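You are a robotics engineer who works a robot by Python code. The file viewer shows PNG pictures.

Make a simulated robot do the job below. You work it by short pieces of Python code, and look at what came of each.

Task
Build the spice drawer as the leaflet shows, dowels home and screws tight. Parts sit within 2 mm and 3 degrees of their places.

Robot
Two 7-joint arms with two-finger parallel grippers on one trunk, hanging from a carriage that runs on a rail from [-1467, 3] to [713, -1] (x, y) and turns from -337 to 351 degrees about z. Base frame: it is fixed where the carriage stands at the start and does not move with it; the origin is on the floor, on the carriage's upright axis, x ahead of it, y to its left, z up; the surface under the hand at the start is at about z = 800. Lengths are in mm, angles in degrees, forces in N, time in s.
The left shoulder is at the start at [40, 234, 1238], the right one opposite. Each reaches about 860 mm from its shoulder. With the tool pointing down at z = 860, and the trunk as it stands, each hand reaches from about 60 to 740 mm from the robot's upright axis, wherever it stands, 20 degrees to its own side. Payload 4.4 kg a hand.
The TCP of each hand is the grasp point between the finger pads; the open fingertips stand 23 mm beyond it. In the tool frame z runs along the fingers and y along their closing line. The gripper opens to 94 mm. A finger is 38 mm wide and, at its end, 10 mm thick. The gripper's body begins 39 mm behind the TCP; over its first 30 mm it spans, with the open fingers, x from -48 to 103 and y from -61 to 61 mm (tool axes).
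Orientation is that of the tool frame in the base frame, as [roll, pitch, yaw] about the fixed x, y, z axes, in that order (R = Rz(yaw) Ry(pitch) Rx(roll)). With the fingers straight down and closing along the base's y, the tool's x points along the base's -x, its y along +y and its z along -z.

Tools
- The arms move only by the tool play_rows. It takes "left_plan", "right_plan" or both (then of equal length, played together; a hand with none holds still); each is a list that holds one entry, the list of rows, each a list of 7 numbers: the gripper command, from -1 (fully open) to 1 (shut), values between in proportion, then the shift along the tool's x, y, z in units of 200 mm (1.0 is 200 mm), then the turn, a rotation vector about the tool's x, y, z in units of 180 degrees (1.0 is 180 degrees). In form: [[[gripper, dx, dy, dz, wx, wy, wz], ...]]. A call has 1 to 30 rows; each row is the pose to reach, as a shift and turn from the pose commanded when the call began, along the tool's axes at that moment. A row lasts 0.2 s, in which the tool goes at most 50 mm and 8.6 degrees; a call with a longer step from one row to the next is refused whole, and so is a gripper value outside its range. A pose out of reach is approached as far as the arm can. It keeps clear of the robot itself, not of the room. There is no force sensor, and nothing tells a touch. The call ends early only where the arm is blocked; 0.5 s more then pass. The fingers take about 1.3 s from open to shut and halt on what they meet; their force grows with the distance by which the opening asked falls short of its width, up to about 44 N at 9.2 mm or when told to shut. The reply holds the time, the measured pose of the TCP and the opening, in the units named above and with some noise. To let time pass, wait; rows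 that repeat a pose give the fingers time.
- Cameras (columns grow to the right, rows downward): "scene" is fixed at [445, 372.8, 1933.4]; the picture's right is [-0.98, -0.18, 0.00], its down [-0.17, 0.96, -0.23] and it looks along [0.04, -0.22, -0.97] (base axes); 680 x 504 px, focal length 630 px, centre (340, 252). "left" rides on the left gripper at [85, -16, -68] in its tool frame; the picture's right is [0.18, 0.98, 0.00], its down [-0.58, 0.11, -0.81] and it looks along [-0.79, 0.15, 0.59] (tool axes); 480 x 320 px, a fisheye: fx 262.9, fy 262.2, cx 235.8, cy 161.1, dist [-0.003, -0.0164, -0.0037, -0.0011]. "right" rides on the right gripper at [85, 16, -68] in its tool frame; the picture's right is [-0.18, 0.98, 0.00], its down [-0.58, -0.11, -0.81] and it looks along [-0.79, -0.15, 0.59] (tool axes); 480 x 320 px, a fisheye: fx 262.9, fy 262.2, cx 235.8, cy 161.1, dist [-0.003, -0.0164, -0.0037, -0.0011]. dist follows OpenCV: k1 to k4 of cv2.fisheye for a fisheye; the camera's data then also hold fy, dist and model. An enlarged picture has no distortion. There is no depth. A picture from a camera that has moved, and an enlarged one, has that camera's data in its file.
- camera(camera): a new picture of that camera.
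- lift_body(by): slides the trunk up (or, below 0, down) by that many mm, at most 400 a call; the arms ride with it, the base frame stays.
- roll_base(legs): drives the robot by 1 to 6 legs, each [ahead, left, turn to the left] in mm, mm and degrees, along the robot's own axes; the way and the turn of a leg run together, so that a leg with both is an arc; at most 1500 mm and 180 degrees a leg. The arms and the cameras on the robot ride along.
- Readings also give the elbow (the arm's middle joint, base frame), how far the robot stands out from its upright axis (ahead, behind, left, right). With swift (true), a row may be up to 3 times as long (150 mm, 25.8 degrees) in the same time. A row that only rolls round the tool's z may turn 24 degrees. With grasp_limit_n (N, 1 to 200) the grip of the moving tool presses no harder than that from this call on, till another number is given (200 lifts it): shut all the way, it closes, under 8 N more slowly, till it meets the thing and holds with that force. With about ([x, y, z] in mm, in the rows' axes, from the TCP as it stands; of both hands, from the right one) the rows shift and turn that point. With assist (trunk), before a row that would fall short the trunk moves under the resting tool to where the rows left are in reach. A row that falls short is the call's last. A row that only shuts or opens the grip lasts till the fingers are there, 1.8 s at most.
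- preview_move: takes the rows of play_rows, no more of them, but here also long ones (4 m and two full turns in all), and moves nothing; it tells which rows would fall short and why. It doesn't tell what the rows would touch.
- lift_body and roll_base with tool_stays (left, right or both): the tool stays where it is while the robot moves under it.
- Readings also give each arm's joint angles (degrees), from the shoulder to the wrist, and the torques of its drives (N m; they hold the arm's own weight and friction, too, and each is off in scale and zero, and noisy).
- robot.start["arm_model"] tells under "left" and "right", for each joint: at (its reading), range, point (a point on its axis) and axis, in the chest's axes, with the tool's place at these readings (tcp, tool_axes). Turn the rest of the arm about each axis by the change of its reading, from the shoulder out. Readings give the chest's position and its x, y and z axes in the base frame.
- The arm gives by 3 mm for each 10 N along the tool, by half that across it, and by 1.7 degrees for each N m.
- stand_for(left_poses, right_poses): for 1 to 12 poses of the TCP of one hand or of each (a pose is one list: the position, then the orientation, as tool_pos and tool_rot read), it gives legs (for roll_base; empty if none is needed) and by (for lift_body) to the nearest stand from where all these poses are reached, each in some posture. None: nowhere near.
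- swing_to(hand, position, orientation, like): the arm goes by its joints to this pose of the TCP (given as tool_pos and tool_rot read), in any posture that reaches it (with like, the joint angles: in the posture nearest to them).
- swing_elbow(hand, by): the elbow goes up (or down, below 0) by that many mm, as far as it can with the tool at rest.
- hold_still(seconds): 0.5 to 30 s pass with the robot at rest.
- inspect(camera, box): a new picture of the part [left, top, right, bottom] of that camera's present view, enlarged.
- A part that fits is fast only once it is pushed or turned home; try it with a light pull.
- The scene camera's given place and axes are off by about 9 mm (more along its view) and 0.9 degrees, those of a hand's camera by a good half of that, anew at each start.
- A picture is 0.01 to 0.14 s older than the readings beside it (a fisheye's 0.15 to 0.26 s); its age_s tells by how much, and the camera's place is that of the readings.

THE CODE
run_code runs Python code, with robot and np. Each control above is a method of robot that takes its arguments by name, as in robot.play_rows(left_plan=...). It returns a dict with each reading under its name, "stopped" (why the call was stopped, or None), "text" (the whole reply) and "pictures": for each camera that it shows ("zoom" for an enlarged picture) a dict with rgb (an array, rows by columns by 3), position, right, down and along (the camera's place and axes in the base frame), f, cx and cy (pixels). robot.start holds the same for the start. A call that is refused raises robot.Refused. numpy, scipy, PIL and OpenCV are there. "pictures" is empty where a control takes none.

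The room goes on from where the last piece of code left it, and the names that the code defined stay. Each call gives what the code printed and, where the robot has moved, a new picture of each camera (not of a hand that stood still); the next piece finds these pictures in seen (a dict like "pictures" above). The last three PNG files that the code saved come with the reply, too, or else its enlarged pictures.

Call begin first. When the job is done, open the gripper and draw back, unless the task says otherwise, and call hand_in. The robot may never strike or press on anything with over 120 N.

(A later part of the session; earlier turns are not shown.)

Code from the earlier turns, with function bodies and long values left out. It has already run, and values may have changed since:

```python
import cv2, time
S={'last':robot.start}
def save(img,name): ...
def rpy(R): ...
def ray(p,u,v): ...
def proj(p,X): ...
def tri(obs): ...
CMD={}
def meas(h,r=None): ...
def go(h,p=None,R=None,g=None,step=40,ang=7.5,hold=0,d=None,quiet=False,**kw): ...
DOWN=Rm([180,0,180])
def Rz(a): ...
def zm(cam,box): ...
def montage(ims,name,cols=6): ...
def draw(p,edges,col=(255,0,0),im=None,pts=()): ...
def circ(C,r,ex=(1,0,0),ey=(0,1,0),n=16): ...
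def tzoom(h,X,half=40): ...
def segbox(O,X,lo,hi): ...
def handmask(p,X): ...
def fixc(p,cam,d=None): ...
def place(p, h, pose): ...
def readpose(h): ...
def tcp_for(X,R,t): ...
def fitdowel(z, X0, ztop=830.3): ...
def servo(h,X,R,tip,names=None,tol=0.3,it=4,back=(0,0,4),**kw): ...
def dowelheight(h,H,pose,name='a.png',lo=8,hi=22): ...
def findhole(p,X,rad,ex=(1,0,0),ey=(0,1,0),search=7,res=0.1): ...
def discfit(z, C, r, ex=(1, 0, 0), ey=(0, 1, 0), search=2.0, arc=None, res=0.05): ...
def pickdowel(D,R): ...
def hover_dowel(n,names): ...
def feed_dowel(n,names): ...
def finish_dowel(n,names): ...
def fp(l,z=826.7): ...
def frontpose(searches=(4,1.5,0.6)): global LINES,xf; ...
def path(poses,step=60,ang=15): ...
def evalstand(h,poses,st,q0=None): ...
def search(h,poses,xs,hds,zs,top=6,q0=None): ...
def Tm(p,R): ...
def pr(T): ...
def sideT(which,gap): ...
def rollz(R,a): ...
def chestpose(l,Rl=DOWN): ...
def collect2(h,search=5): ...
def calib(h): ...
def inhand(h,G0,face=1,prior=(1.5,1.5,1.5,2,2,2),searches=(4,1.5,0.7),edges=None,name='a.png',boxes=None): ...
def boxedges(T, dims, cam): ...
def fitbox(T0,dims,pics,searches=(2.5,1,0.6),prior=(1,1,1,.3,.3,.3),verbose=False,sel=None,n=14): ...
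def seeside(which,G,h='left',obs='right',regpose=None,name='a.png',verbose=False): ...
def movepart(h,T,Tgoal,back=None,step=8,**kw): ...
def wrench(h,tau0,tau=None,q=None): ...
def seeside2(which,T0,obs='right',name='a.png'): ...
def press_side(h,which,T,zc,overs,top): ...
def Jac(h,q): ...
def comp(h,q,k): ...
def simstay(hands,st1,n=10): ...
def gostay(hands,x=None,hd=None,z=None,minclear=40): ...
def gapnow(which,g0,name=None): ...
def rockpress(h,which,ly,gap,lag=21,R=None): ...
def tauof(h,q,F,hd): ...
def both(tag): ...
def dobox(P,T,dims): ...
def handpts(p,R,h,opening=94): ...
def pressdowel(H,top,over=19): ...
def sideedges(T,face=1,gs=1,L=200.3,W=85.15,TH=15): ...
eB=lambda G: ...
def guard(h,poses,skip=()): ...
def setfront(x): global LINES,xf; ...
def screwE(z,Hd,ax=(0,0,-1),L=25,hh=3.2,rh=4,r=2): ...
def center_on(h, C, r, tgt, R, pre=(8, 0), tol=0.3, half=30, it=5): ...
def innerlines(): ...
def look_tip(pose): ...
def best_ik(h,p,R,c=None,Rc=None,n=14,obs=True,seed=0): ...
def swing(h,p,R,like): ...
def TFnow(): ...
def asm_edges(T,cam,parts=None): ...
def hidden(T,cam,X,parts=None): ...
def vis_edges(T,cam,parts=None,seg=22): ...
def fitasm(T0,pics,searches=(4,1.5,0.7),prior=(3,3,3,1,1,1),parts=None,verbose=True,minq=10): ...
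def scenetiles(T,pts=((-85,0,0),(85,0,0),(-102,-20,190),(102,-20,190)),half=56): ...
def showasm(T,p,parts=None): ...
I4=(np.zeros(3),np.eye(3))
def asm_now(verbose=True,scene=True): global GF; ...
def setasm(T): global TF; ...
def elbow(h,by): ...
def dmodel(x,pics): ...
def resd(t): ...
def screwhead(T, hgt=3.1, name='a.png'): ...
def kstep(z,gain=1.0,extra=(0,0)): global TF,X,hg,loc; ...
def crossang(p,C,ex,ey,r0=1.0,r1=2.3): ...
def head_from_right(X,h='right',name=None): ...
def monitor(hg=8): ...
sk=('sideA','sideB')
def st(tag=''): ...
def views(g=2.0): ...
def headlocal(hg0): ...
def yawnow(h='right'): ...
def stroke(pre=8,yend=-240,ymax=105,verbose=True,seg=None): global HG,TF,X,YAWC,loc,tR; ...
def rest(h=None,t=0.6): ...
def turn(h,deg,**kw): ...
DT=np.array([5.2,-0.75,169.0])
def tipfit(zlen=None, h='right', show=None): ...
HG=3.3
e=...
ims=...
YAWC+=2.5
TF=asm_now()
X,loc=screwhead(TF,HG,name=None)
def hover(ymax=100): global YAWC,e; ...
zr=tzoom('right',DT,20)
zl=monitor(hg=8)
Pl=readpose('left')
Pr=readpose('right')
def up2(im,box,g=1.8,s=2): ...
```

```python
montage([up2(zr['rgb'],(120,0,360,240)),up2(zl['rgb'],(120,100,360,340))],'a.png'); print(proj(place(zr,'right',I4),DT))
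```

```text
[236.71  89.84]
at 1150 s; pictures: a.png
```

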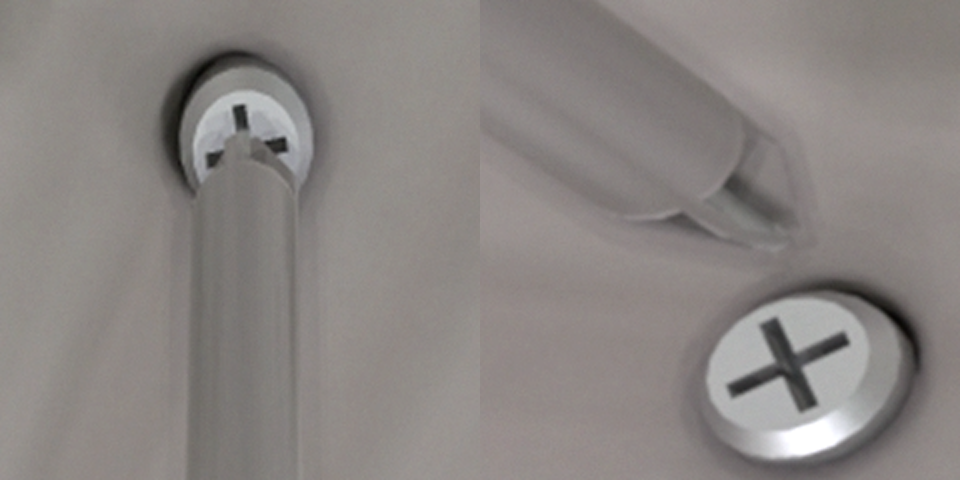

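```python
a=place(zr,'right',Pr); b=place(zl,'left',Pl)
Xt,e1=tri([(a,241.5,66),(b,273.5,219)]); Xh,e2=tri([(a,241.5,75),(b,274,283)]); print(Xt,Xh,Xt-Xh,e1,e2, Pr[1].T@(Xt-Pr[0]))
zrt=place(zr,'right',I4); d=ray(zrt,241.5,66); o=zrt['position']; DT=o+d*(169-o[2])/d[2]; print(DT)
rel=Xt-Xh
go('right',d=[-rel[0],-rel[1],0],step=3,quiet=True,skip=sk); rest(t=0.5)
zr=tzoom('right',DT,20); zl=monitor(hg=8); Pl=readpose('left'); Pr=readpose('right')
montage([up2(zr['rgb'],(120,0,360,240)),up2(zl['rgb'],(120,100,360,340))],'a.png')
```

```text
[499.44 117.48 856.44] [503.81 119.49 844.6 ] [-4.37 -2.01 11.83] [array([ 0.1, -3. ]), array([-3.9,  0.5])] [array([ 0.1, -3.8]), array([-5. ,  0.8])] [  7.34   0.25 170.08]
[  7.41   0.27 169.  ]
at 1151 s; pictures: scene, right, a.png
```

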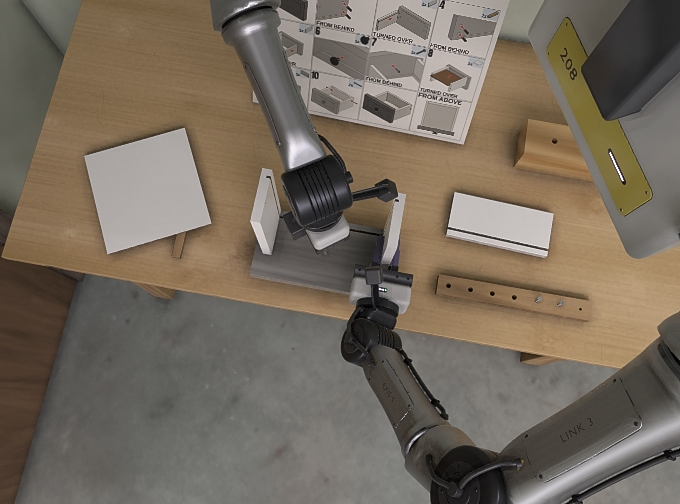

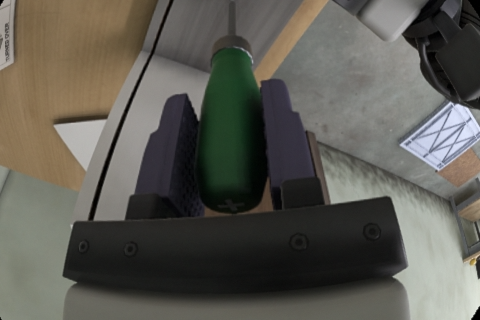

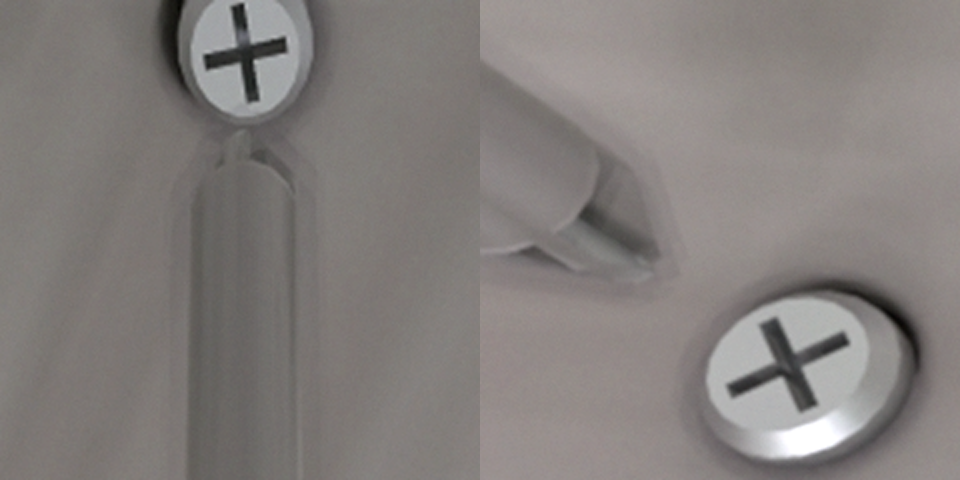

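```python
a=place(zr,'right',Pr); b=place(zl,'left',Pl)
Xt,e1=tri([(a,241.5,66),(b,120+175/2,100+268/2)]); Xh,e2=tri([(a,120+245/2,53/2),(b,274,283)]); rel=Xt-Xh; print(rel,e1,e2)
# lean the hand so that the shaft itself is upright
ax=DT-np.array([1.0,0,0]); tilt=np.degrees(np.arctan2(ax[0],ax[2])); print('tilt',tilt)
tR=S['last']['right_joint torques']
go('right',d=[-rel[0]*.8,-rel[1]*.8,-2.5-9-rel[2]],step=2.5,quiet=True,skip=sk); rest(t=0.5); st('in')
ims=views()
for k in range(3):
    turn('right',12,step=4,skip=sk); YAWC-=12; rest(t=0.5); st('turn'); ims+=views()
montage([np.vstack(ims[i:i+2]) for i in range(0,len(ims),2)],'a.png')
```

```text
[ 0.02 -0.04 12.3 ] [array([-0.1, -3.7]), array([-5. ,  0.9])] [array([-0.1, -4.5]), array([-5.7,  1.1])]
tilt 2.173578411390882
in tip [  3.3    1.51 -10.43] lag [3.11 1.84 8.51] yaw 37.2 yawerr -0.0 F [  3.1    0.46 -18.16] t7 -0.08 q7 -94.9
turn tip [  7.03   5.05 -10.69] lag [3.25 3.79 8.41] yaw 26.5 yawerr 1.3 F [  0.65  -0.82 -19.81] t7 0.3 q7 -83.9
turn tip [  7.04   2.15 -12.06] lag [3.8  2.08 7.01] yaw 13.8 yawerr 0.6 F [ -0.67  -1.59 -16.6 ] t7 0.09 q7 -72.2
turn tip [  6.17   1.19 -12.06] lag [2.96 1.72 7.01] yaw 1.8 yawerr 0.6 F [  0.54  -0.23 -15.25] t7 0.16 q7 -61.3
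at 1158 s; pictures: scene, right, a.png
```

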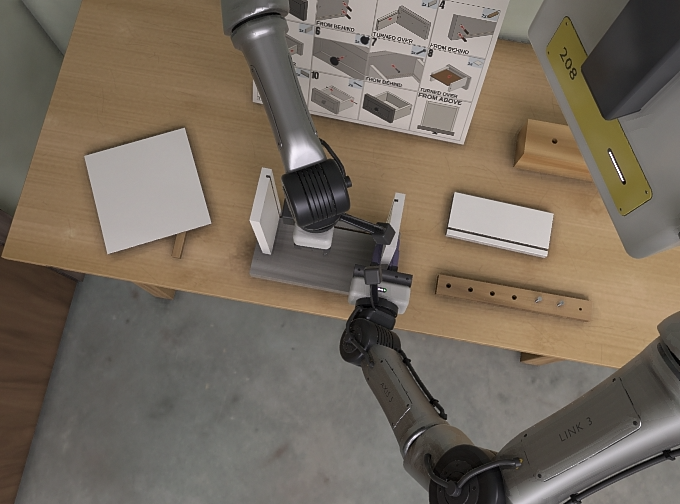

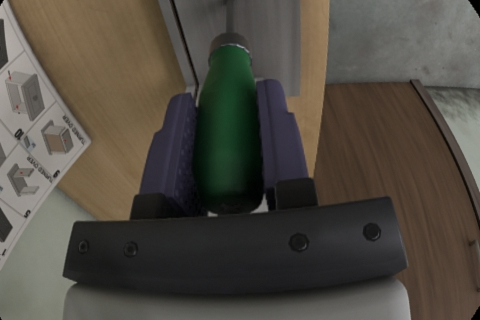

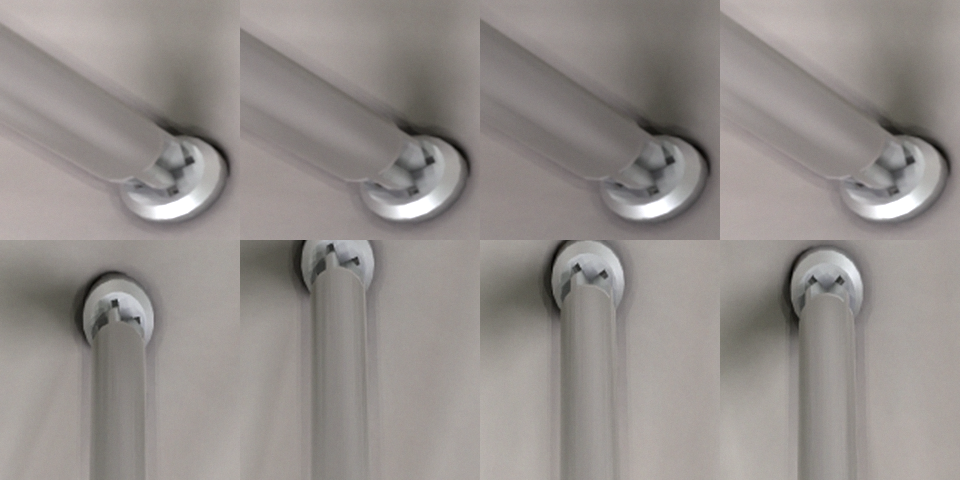

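```python
def tipnow(zlen=169.0,show=True):
    # with the bit in the recess: the head's centre in the hand camera tells where the tip is in the hand
    z=place(tzoom('right',DT,20),'right',I4); C0=np.array([DT[0],DT[1],zlen-2.5])
    C=discfit(z,C0,3.2,search=5,arc=(-110,110)); return C,up2(draw(z,circ(C,3.2)),(120,0,360,240),s=1)
go('right',d=[0,0,4],step=2,quiet=True,skip=sk); rest(t=0.5); st('ease')
C,im=tipnow(); print(C,S['last']['right_opening'])
z2=tzoom('right',[2,0,60],70)
montage([im,np.clip(z2['rgb']*1.8,0,255).astype(np.uint8)],'a.png')
```

```text
ease tip [  5.97   1.67 -11.95] lag [3.06 1.92 3.11] yaw 1.8 yawerr 0.6 F [-1.48 -3.17 -5.7 ] t7 0.17 q7 -61.0
[ 12.01  -1.83 166.5 ] 27.0
at 1159 s; pictures: scene, a.png
```

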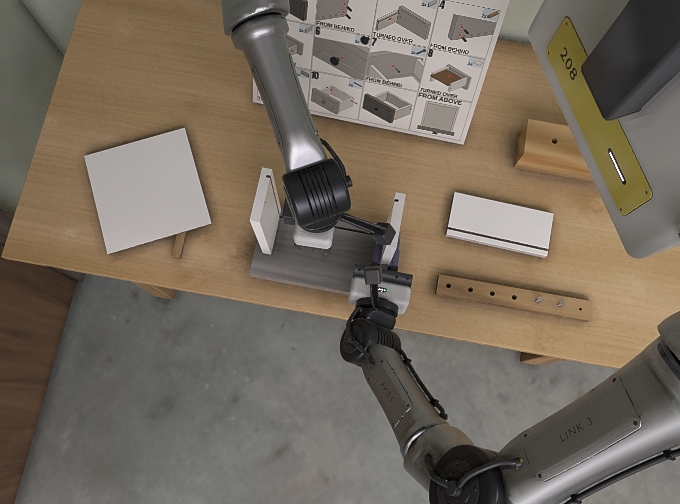

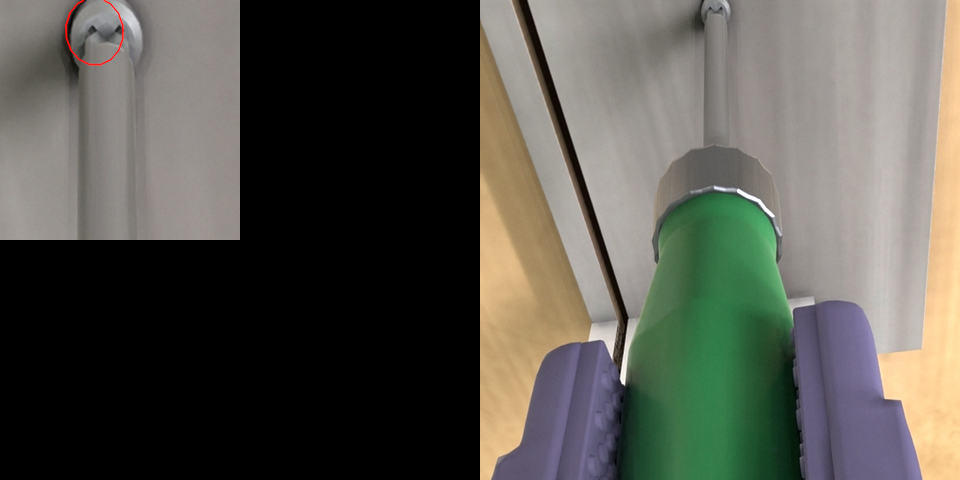

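```python
DT=np.array([11.3,-1.0,169.0])
go('right',d=[0,0,-3],step=2,quiet=True,skip=sk); rest(t=0.5)
p,R=meas('right'); print(p,CMD['right'][0],X)
for k in range(2):
    go('right',d=R@[5.5,-0.5,0],step=1.5,quiet=True,skip=sk); rest(t=0.5); st('shift')
z=place(tzoom('right',DT-[8,0,0],20),'right',I4)
montage([up2(z['rgb'],(120,0,360,240)),up2(monitor(4)['rgb'],(120,120,360,360))],'a.png')
```

```text
[ 513.5  120.6 1009.4] [ 510.04  118.68 1003.39] [502.47 119.64 847.57]
shift tip [ -1.21   0.02 -11.69] lag [3.14 2.   6.55] yaw 2.0 yawerr 0.8 F [ -1.49  -2.81 -12.57] t7 0.14 q7 -60.1
shift tip [ -6.72  -0.1  -11.77] lag [3.42 2.28 6.49] yaw 2.0 yawerr 0.8 F [ -1.5   -2.08 -14.  ] t7 0.14 q7 -59.2
at 1164 s; pictures: scene, right, a.png
```

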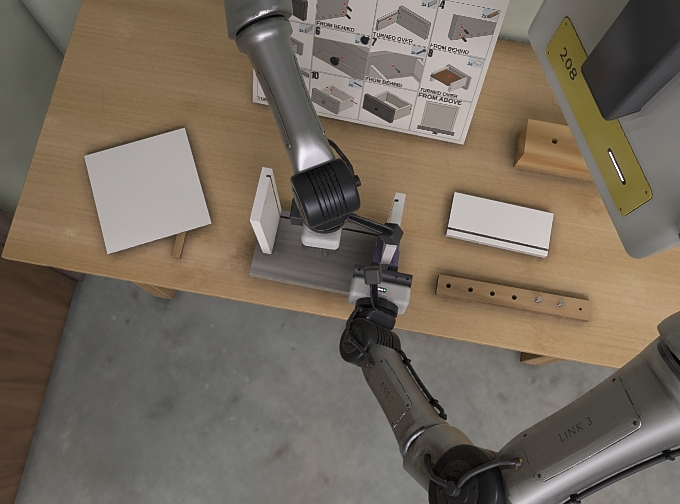

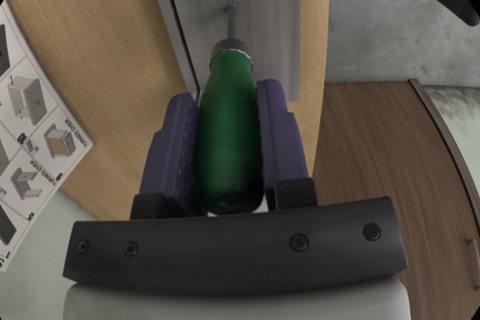

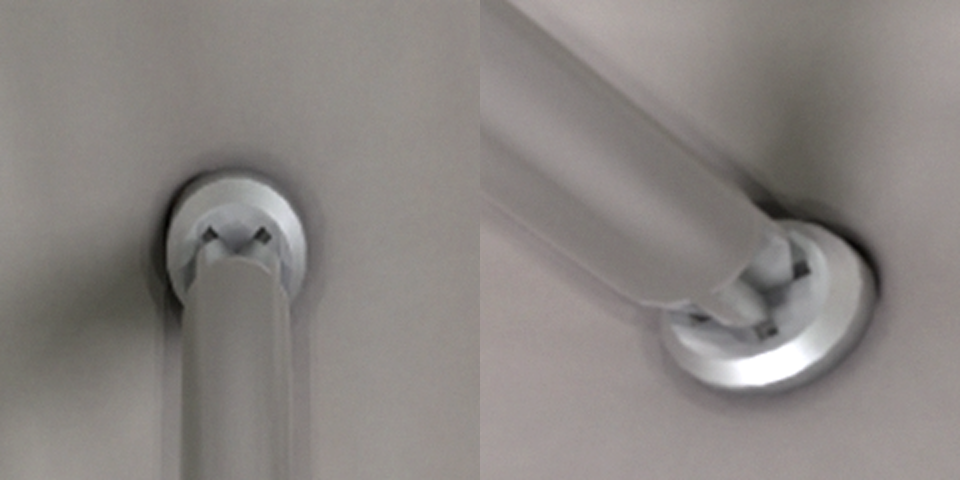

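```python
d=ray(z,238,129); o=z['position']; C=o+d*(166.5-o[2])/d[2]; DT=np.array([C[0],C[1],169.]); print(DT)
go('right',d=[0,0,-3.5],step=2,quiet=True,skip=sk); rest(t=0.5); st('press')
ims=views()
for k in range(5):
    turn('right',5,step=2.5,skip=sk); YAWC-=5; rest(t=0.5); st('turn'); print('  open',S['last']['right_opening']); ims+=views()
    if S['last']['right_joint torques'][6]>0.6: break
montage([np.vstack(ims[i:i+2]) for i in range(0,len(ims),2)],'a.png')
```

```text
[  2.16  -1.21 169.  ]
press tip [  2.32   0.2  -11.62] lag [3.62 2.18 9.99] yaw 2.0 yawerr 0.8 F [ -0.86  -2.2  -19.66] t7 0.19 q7 -59.3
turn tip [  1.87  -0.04 -11.62] lag [3.12 2.18 9.99] yaw -2.4 yawerr 1.4 F [  0.34  -1.48 -19.15] t7 0.28 q7 -55.4
  open 27.4
turn tip [  1.55   0.28 -11.52] lag [ 2.43  2.47 10.09] yaw -7.2 yawerr 1.6 F [ -0.19  -1.71 -19.81] t7 0.33 q7 -50.8
  open 27.4
turn tip [  0.86   0.39 -11.52] lag [ 2.07  3.08 10.09] yaw -12.2 yawerr 1.6 F [ -0.51  -2.79 -19.26] t7 0.38 q7 -46.3
  open 27.4
turn tip [  0.72   0.42 -11.52] lag [ 2.42  2.89 10.09] yaw -17.2 yawerr 1.6 F [ -0.01  -2.11 -20.26] t7 0.43 q7 -41.9
  open 27.4
turn tip [  0.82   0.48 -11.52] lag [ 2.29  2.6  10.09] yaw -22.3 yawerr 1.5 F [ -0.32  -2.87 -19.4 ] t7 0.47 q7 -37.2
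  open 27.4
at 1171 s; pictures: scene, right, a.png
```

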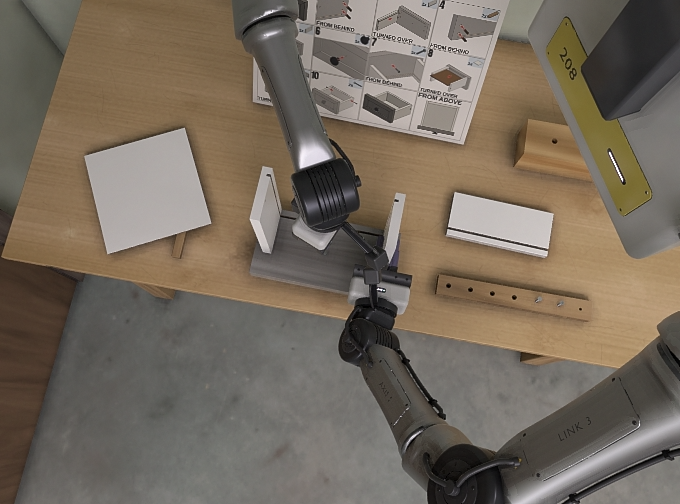

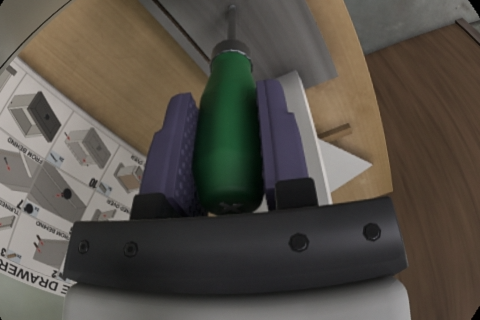

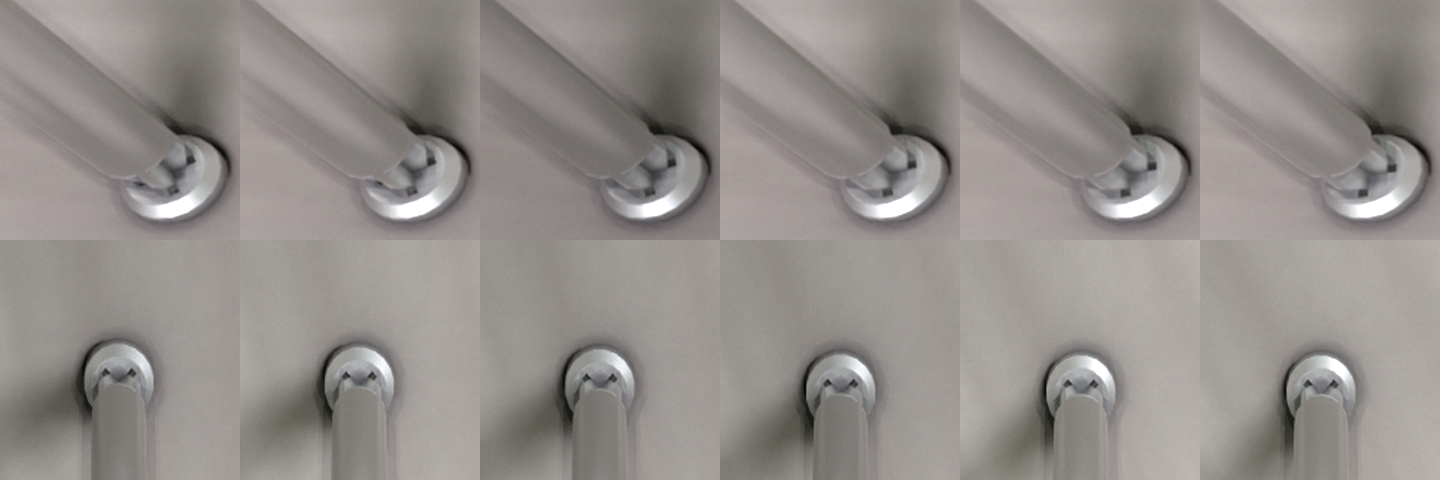

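```python
ims=[]
for k in range(6):
    turn('right',7,step=2.4,skip=sk); YAWC-=7; rest(t=0.5); st('turn'); print('  open',S['last']['right_opening']); ims+=views()
    if S['last']['right_joint torques'][6]>0.75 or S['last']['right_opening']>28.6: break
montage([np.vstack(ims[i:i+2]) for i in range(0,len(ims),2)],'a.png')
```

```text
turn tip [  0.78   1.41 -13.02] lag [2.98 3.4  8.59] yaw -29.2 yawerr 1.6 F [ -0.19  -0.63 -19.77] t7 0.34 q7 -31.1
  open 27.4
turn tip [  0.9    0.11 -13.71] lag [2.5  1.6  7.89] yaw -36.4 yawerr 1.4 F [ -0.31  -2.7  -19.04] t7 0.43 q7 -24.5
  open 27.4
turn tip [  2.14   0.88 -12.01] lag [4.47 2.7  9.59] yaw -43.1 yawerr 1.7 F [  0.24  -1.7  -18.5 ] t7 0.37 q7 -18.1
  open 27.4
turn tip [  0.68   0.94 -11.71] lag [2.47 2.58 9.89] yaw -50.0 yawerr 1.8 F [ -0.19  -3.66 -20.23] t7 0.57 q7 -11.7
  open 27.4
turn tip [  0.45   0.78 -11.3 ] lag [ 2.7   2.36 10.29] yaw -57.1 yawerr 1.7 F [ -0.38  -3.4  -19.9 ] t7 0.42 q7 -5.4
  open 27.4
turn tip [  0.39  -0.35 -11.7 ] lag [3.06 1.71 9.89] yaw -63.8 yawerr 2.0 F [ -0.21  -2.39 -21.52] t7 0.54 q7 0.6
  open 27.4
at 1180 s; pictures: scene, right, a.png
```

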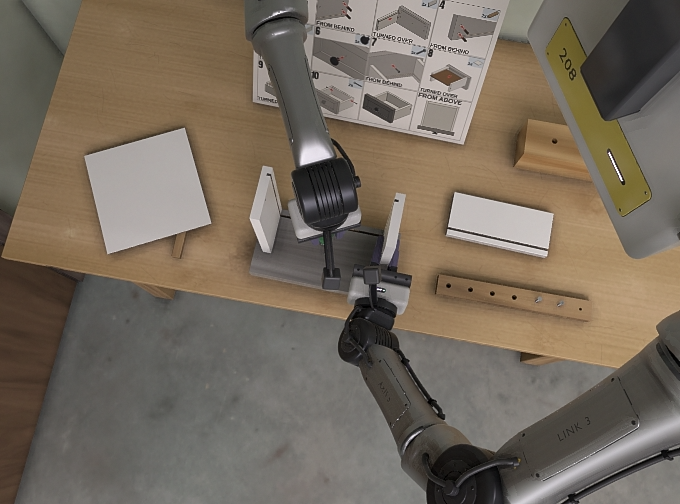

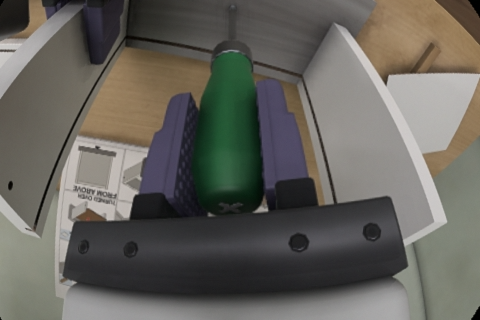

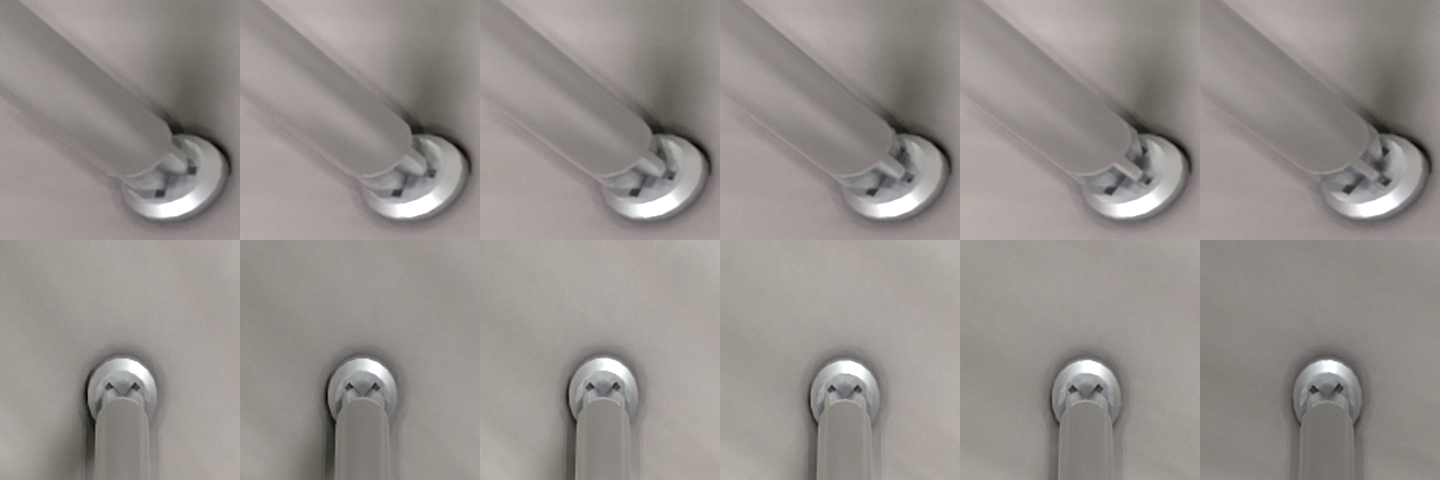

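```python
z1=zm('scene',[360,5,440,85]); z2=zm('scene',[300,65,380,145]); z3=zm('scene',[400,70,480,150])
montage([z1['rgb'],z2['rgb'],z3['rgb']],'a.png')
```

```text
at 1180 s; pictures: none, as the robot has not moved
```

View a.png

```text
The path a.png is not an absolute path, it should start with `/`. Maybe you meant /a.png?
```

```python
print(z1['rgb'].shape,z2['rgb'].shape)
from PIL import Image
Image.fromarray(np.hstack([z1['rgb'],z2['rgb'],z3['rgb']])[::-1,::-1].copy()).save('b.png')
```

```text
(504, 680, 3) (504, 680, 3)
at 1180 s; pictures: none, as the robot has not moved
```

```python
import os; print(os.getcwd(), os.listdir('.'))
save(np.hstack([z1['rgb'],z2['rgb']])[::-1,::-1].copy(),'c.png')
```

```text
/workdir/runs/start0 ['now.json', '.link', '.new', 'a.png', '.mark', 'c.png', '.shown', 'printed.txt', 'pics', 'b.png']
at 1180 s; pictures: c.png
```

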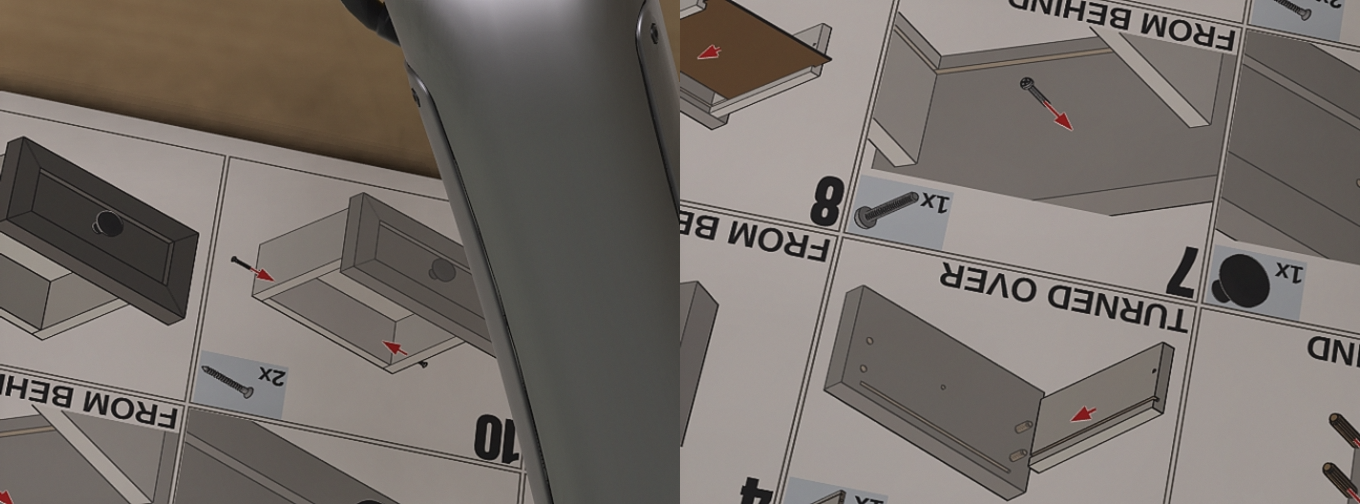

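```python
ims=[]
for k in range(8):
    turn('right',12,step=3,skip=sk); YAWC-=12; rest(t=0.5); st('turn'); print('  open',S['last']['right_opening'])
    if k%2: ims+=views()
    if S['last']['right_joint torques'][6]>0.85 or S['last']['right_opening']>28.6: break
ims+=views()
montage([np.vstack(ims[i:i+2]) for i in range(0,len(ims),2)],'a.png')
```

```text
turn tip [ -0.88  -0.07 -15.09] lag [1.81 1.39 6.49] yaw -77.8 yawerr -0.0 F [ -2.26  -6.35 -14.78] t7 -0.02 q7 13.2
  open 27.0
turn tip [ -0.05  -0.06 -14.69] lag [2.43 1.69 6.89] yaw -89.7 yawerr 0.1 F [ -1.31  -5.03 -16.14] t7 -0.02 q7 24.0
  open 27.0
turn tip [ -0.29   0.18 -14.68] lag [2.81 1.49 6.89] yaw -101.4 yawerr 0.4 F [ -2.96  -7.66 -14.92] t7 -0.03 q7 34.5
  open 27.0
turn tip [  0.58  -0.68 -14.98] lag [3.81 0.99 6.59] yaw -113.3 yawerr 0.5 F [ -3.07  -8.18 -16.21] t7 0.02 q7 45.0
  open 27.0
turn tip [  0.62  -0.59 -14.99] lag [3.83 1.49 6.59] yaw -125.4 yawerr 0.4 F [ -4.65  -7.9  -14.84] t7 -0.02 q7 55.6
  open 27.0
turn tip [  0.82   0.59 -14.66] lag [2.84 2.28 6.89] yaw -137.9 yawerr -0.1 F [ -4.18  -8.25 -13.96] t7 -0.03 q7 67.2
  open 27.0
turn tip [  0.21  -1.32 -15.48] lag [3.01 0.96 6.09] yaw -149.4 yawerr 0.4 F [ -4.24  -8.54 -15.6 ] t7 -0.05 q7 77.2
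  open 27.0
turn tip [ -1.05  -0.42 -14.77] lag [1.22 1.65 6.79] yaw -161.6 yawerr 0.2 F [ -5.42  -9.64 -17.13] t7 -0.02 q7 87.9
  open 27.0
at 1193 s; pictures: scene, right, a.png
```

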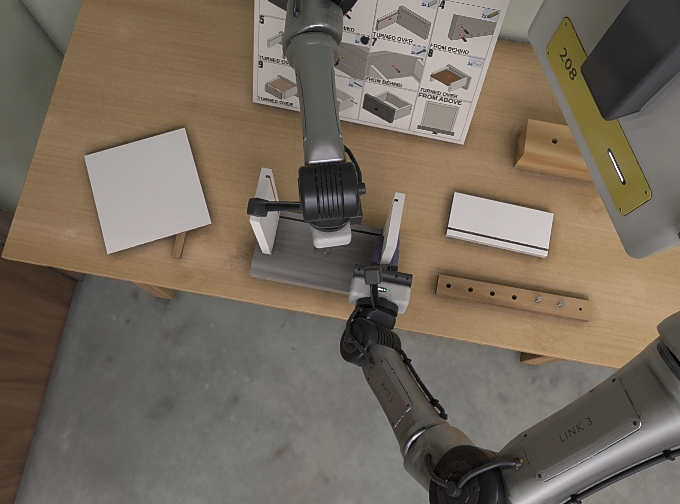

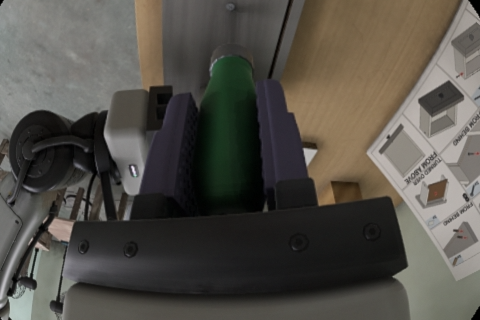

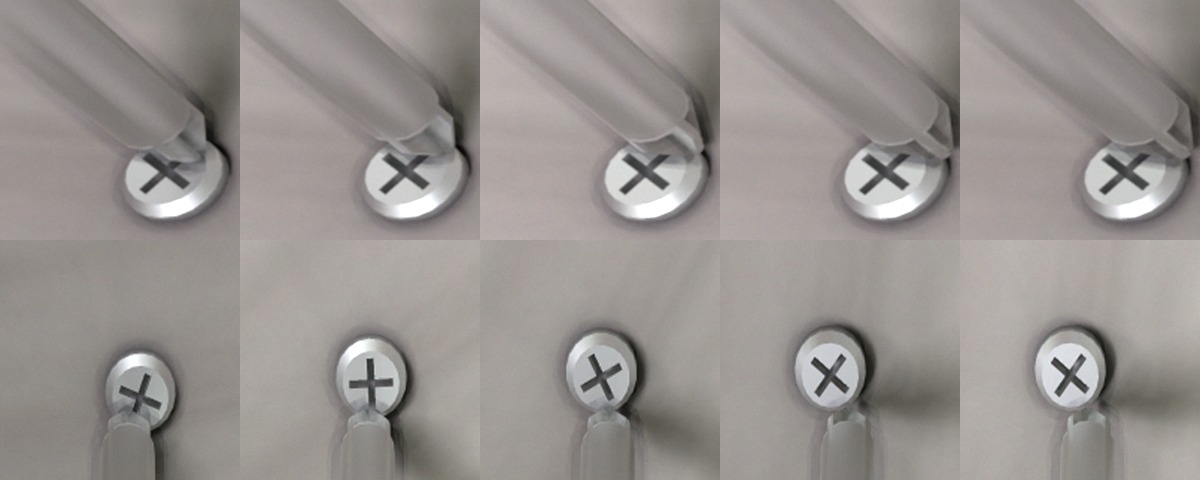

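```python
go('right',d=[0,0,7+13],step=5,quiet=True,skip=sk); rest(t=0.5)
TF=asm_now(); X,loc=screwhead(TF,HG,name=None)
P,ang,im=headlocal(HG); ang+=rpy(TF[:3,:3])[2]; y0=ang-35.3; y0=y0+90*np.floor((45-y0)/90); print(P,ang,y0)
DT=np.array([-2.,-1,169])
turn('right',-(y0-YAWC),step=8.4,skip=sk); YAWC=y0; rest(t=0.5)
def two():
    global zr,zl,Pl,Pr
    zr=zm('right',[211,0,251,40]); zl=monitor(hg=8); Pl=readpose('left'); Pr=readpose('right')
    montage([up2(zr['rgb'],(120,0,360,240)),up2(zl['rgb'],(120,100,360,340))],'a.png')
two()
```

```text
asm [501.73 118.37 844.52] [ 0.37 -0.55 -0.33]
head [502.76 119.51 847.28] local [1.05 1.17 2.74] vs knob [1.86 0.81]
[0.79 1.22 3.22] -30.649380624477075 24.050619375522928
at 1200 s; pictures: scene, right, a.png
```

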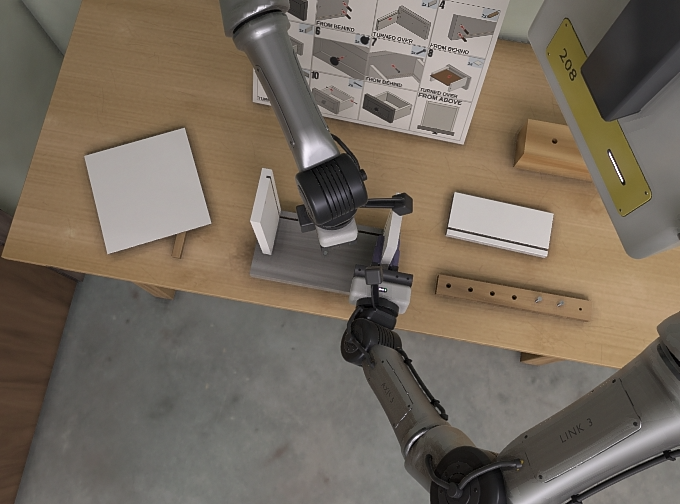

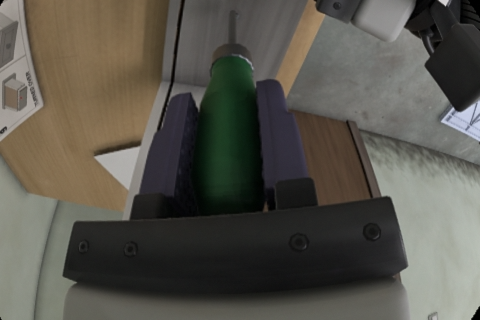

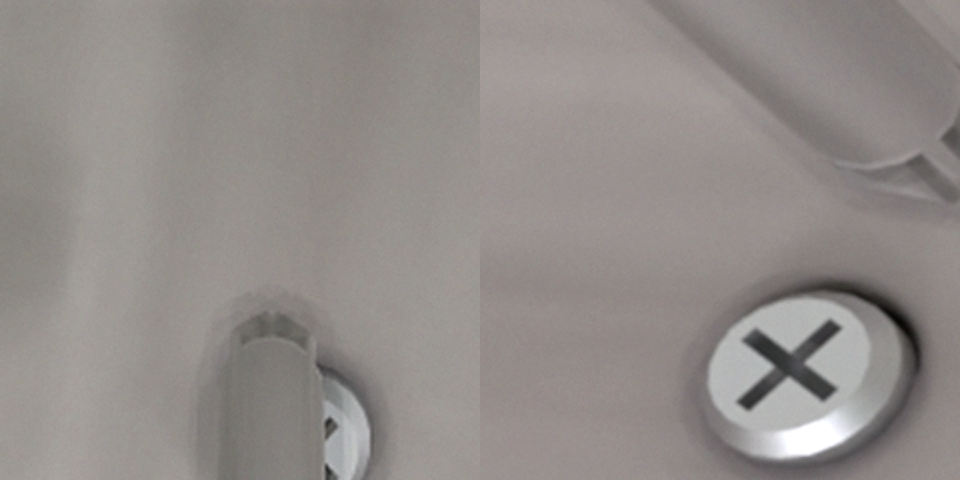

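```python
def fix(tr,hr,tl,hl,dz=None):
    global DT,rel
    f=lambda p:(120+p[0]/2,p[1]/2); g=lambda p:(120+(p[0]-480)/2,100+p[1]/2)
    a=place(zr,'right',Pr); b=place(zl,'left',Pl)
    Xt,e1=tri([(a,*f(tr)),(b,*g(tl))]); Xh,e2=tri([(a,*f(hr)),(b,*g(hl))]); rel=Xt-Xh
    zt=place(zr,'right',I4); d=ray(zt,*f(tr)); o=zt['position']; print('rel',rel,'tip in hand',Pr[1].T@(Xt-Pr[0]),e1,e2)
    DT=o+d*(169-o[2])/d[2]; print(DT)
print(zr['rgb'].shape)
fix((273,312),(316,447),(962,203),(790,366))
go('right',d=[-rel[0],-rel[1],8-rel[2]],step=4,quiet=True,skip=sk); rest(t=0.5); two()
```

```text
(480, 480, 3)
rel [-9.73 -4.81  9.64] tip in hand [  0.84  -0.21 161.51] [array([0.1, 2.4]), array([ 3.2, -0. ])] [array([-0.1, -1.7]), array([-2.4,  0.1])]
[ -1.67  -0.76 169.  ]
at 1202 s; pictures: scene, right, a.png
```

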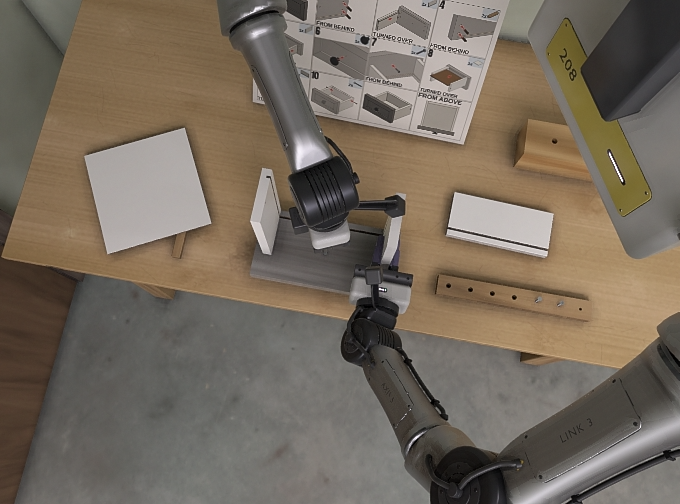

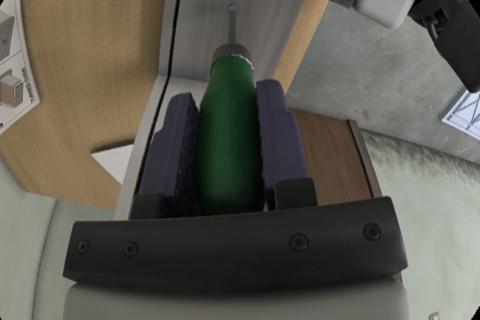

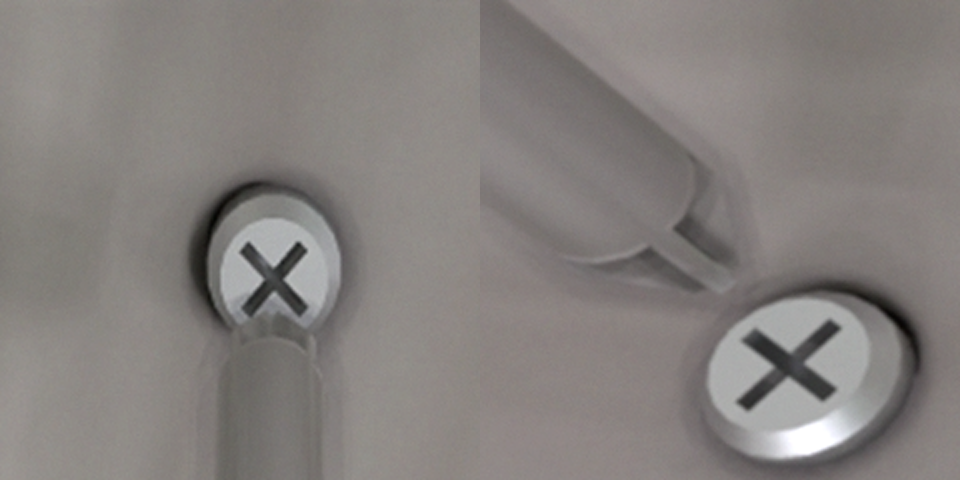

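```python
fix((273,312),(274,279),(728,282),(790,366))
zt=place(zr,'right',I4); d=ray(zt,120+273/2,156); o=zt['position']; DT=o+d*(162-o[2])/d[2]; print(DT)
tR=S['last']['right_joint torques']
go('right',d=[-rel[0]*.8,-rel[1]*.8,-2.5-4-rel[2]],step=2.5,quiet=True,skip=sk); rest(t=0.5); st('in')
ims=views()
for k in range(3):
    go('right',d=[-1.2,-0.8,-4],step=2,quiet=True,skip=sk); rest(t=0.5); st('press'); ims+=views()
montage([np.vstack(ims[i:i+2]) for i in range(0,len(ims),2)],'a.png')
```

```text
rel [-1.84 -0.38 10.14] tip in hand [  0.52  -0.3  163.09] [array([-0. , -0.2]), array([-0.3,  0. ])] [array([-0.2, -1.8]), array([-2.5,  0.3])]
[ -1.67  -0.76 169.  ]
[  0.9   -0.21 162.  ]
in tip [ 0.79  1.18 -8.49] lag [0.67 1.42 4.37] yaw 24.6 yawerr 0.5 F [ 0.47  1.58 -8.43] t7 0.27 q7 -81.5
press tip [ 1.26  1.14 -8.6 ] lag [1.07 2.22 8.27] yaw 24.7 yawerr 0.6 F [ -0.25   1.2  -15.99] t7 0.27 q7 -81.1
press tip [ 1.32  1.45 -8.6 ] lag [ 2.57  2.82 12.27] yaw 24.8 yawerr 0.7 F [  1.06   2.09 -25.17] t7 0.15 q7 -81.2
press tip [ 1.85  1.24 -9.49] lag [ 3.17  3.82 15.37] yaw 24.8 yawerr 0.7 F [ -0.21   2.25 -33.3 ] t7 0.18 q7 -80.6
at 1208 s; pictures: scene, right, a.png
```

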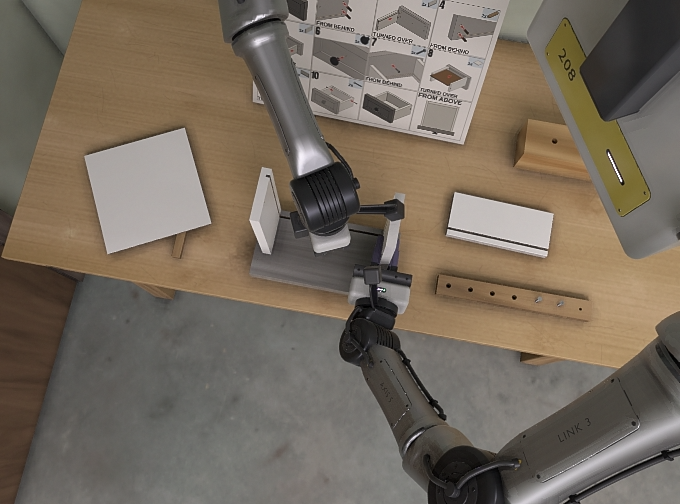

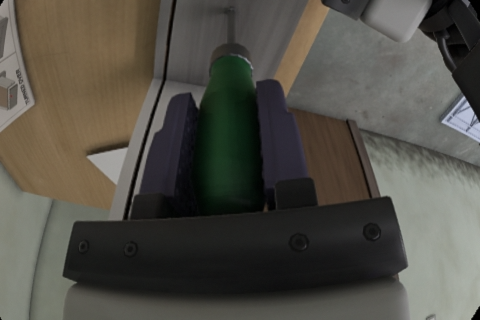

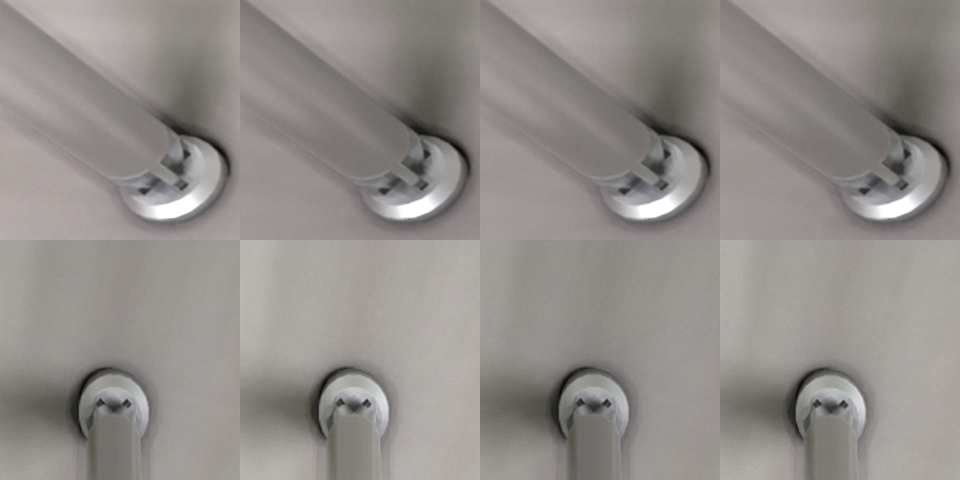

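```python
ims=[]; z0=meas('right')[0][2]
for k in range(10):
    a=4 if k<2 else 9
    turn('right',a,step=2.3,skip=sk); YAWC-=a; rest(t=0.5); st('turn'); t7=S['last']['right_joint torques'][6]; print('  open',S['last']['right_opening'])
    if k%3==0: ims+=views()
    if t7>0.8 or S['last']['right_opening']>28.6 or (k>0 and t7<0.2) or meas('right')[0][2]<z0-2.5: break
ims+=views()
montage([np.vstack(ims[i:i+2]) for i in range(0,len(ims),2)],'a.png')
```

```text
turn tip [ 1.28  1.81 -9.4 ] lag [ 2.83  3.97 15.47] yaw 22.0 yawerr 1.9 F [  0.18   2.37 -33.06] t7 0.58 q7 -78.2
  open 27.1
turn tip [ 2.65  2.16 -9.89] lag [ 3.6   4.53 14.97] yaw 18.2 yawerr 2.1 F [  0.76   2.14 -33.71] t7 0.55 q7 -74.4
  open 26.9
turn tip [  2.51   2.06 -10.  ] lag [ 3.94  4.26 14.87] yaw 9.3 yawerr 2.2 F [  0.62   1.71 -33.35] t7 0.58 q7 -66.5
  open 26.9
turn tip [  2.09   1.96 -10.09] lag [ 3.3   5.   14.77] yaw 0.3 yawerr 2.2 F [  0.49   2.52 -31.07] t7 0.57 q7 -58.3
  open 26.9
turn tip [  0.7    1.56 -11.  ] lag [ 3.18  4.44 13.87] yaw -8.4 yawerr 2.5 F [  0.01   0.57 -29.76] t7 0.63 q7 -50.7
  open 26.9
turn tip [  0.58   1.65 -10.2 ] lag [ 2.19  3.19 14.67] yaw -17.4 yawerr 2.6 F [  0.78   0.97 -30.33] t7 0.71 q7 -42.2
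  open 27.0
turn tip [ -3.38   2.49 -14.39] lag [-0.18  3.13 10.47] yaw -27.2 yawerr 1.7 F [  1.49   0.17 -23.48] t7 0.26 q7 -33.6
  open 26.7
at 1219 s; pictures: scene, right, a.png
```

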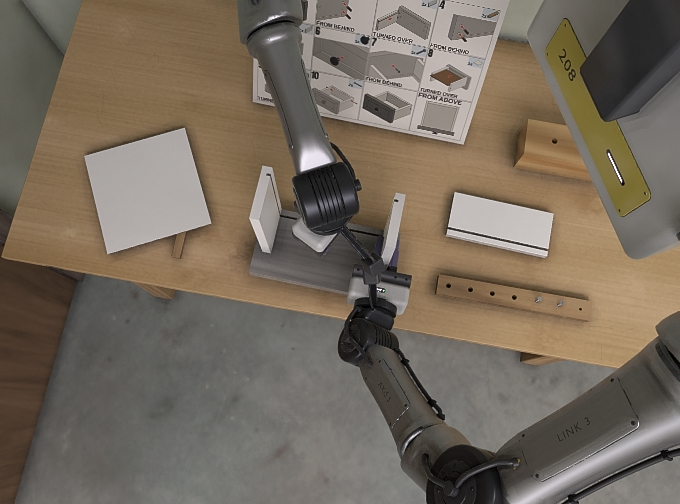

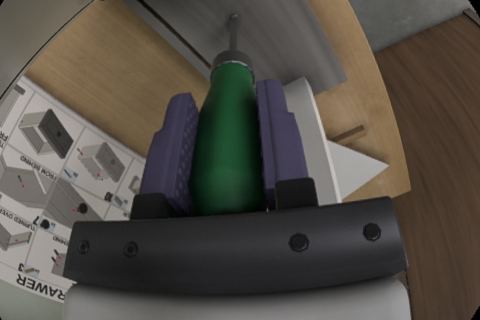

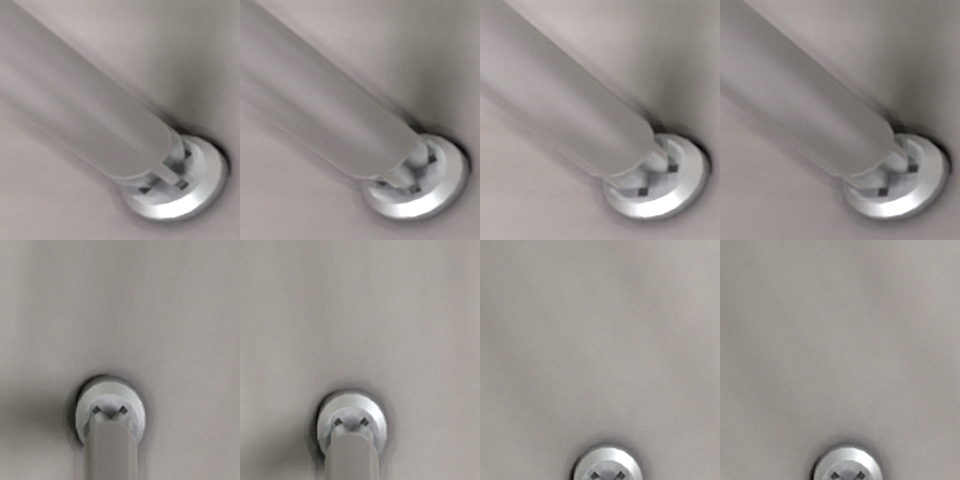

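```python
ims=[]
for a in (-3,-3,-5):
    turn('right',a,step=2.3,skip=sk); YAWC-=a; rest(t=0.5); st('rev'); t7=S['last']['right_joint torques'][6]; ims.append(views()[0])
    if t7<-0.3: break
z=place(tzoom('right',[0,0,150],20),'right',I4)
montage(ims+[up2(z['rgb'],(120,80,360,320),s=1)],'a.png')
```

```text
rev tip [ -3.75   2.31 -14.69] lag [ 0.1   3.58 10.17] yaw -25.2 yawerr 0.7 F [  1.19  -0.45 -21.59] t7 0.16 q7 -35.8
rev tip [ -3.49   3.92 -13.79] lag [ 0.8   4.74 11.07] yaw -22.8 yawerr 0.1 F [  0.73  -1.77 -21.89] t7 -0.03 q7 -38.3
rev tip [ -2.56   2.38 -15.1 ] lag [0.39 3.46 9.77] yaw -17.7 yawerr 0.2 F [  1.39   0.83 -22.45] t7 -0.07 q7 -42.5
at 1223 s; pictures: scene, right, a.png
```

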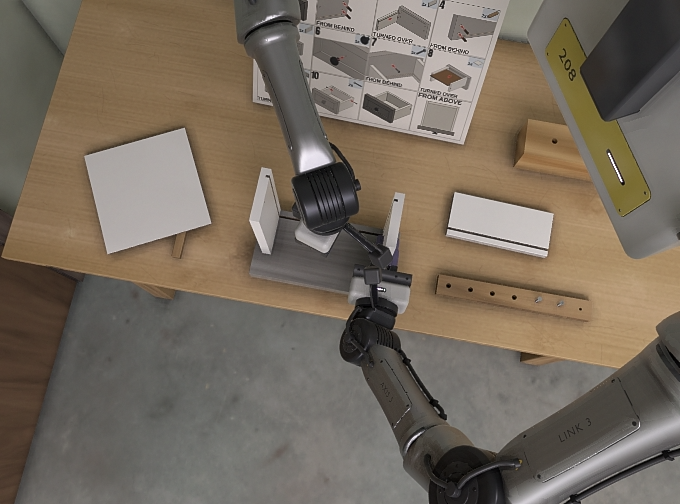

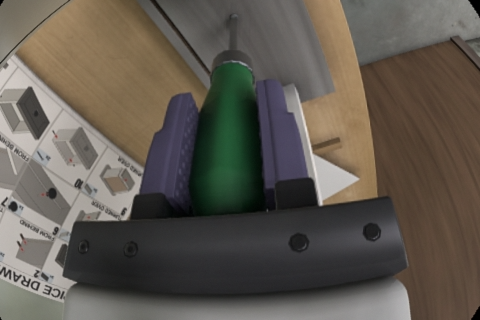

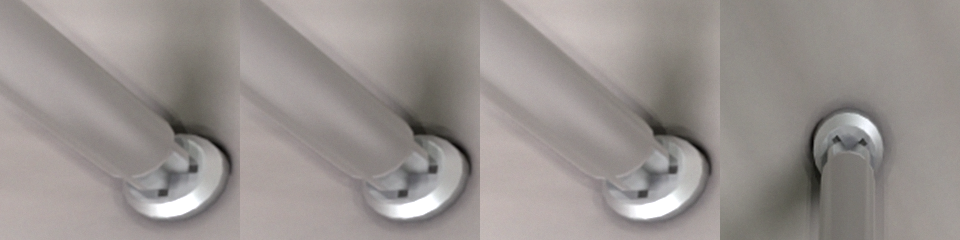

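```python
ims=[]
for a in (-5,-6,-8,-20):
    turn('right',a,step=2.5 if a>-10 else 5,skip=sk); YAWC-=a; rest(t=0.5); st('rev'); t7=S['last']['right_joint torques'][6]; ims.append(views()[0])
    if t7<-0.25: break
z=place(tzoom('right',[0,0,150],20),'right',I4)
montage(ims+[up2(z['rgb'],(120,80,360,320),s=1)],'a.png')
```

```text
rev tip [ -1.9    0.3  -15.09] lag [2.28 1.38 9.77] yaw -12.9 yawerr 0.0 F [  0.23   1.09 -22.51] t7 -0.02 q7 -47.2
rev tip [ -2.21   0.2  -15.09] lag [2.09 1.68 9.77] yaw -6.6 yawerr 0.3 F [  1.13   1.89 -22.85] t7 -0.03 q7 -52.8
rev tip [ -2.14  -0.35 -15.19] lag [1.91 1.55 9.67] yaw 1.3 yawerr 0.2 F [  1.55   0.65 -22.82] t7 -0.04 q7 -60.0
rev tip [ -2.25  -0.78 -14.39] lag [ 0.54  2.16 10.47] yaw 21.1 yawerr 0.0 F [  2.79   2.19 -23.53] t7 -0.09 q7 -77.7
at 1229 s; pictures: scene, right, a.png
```

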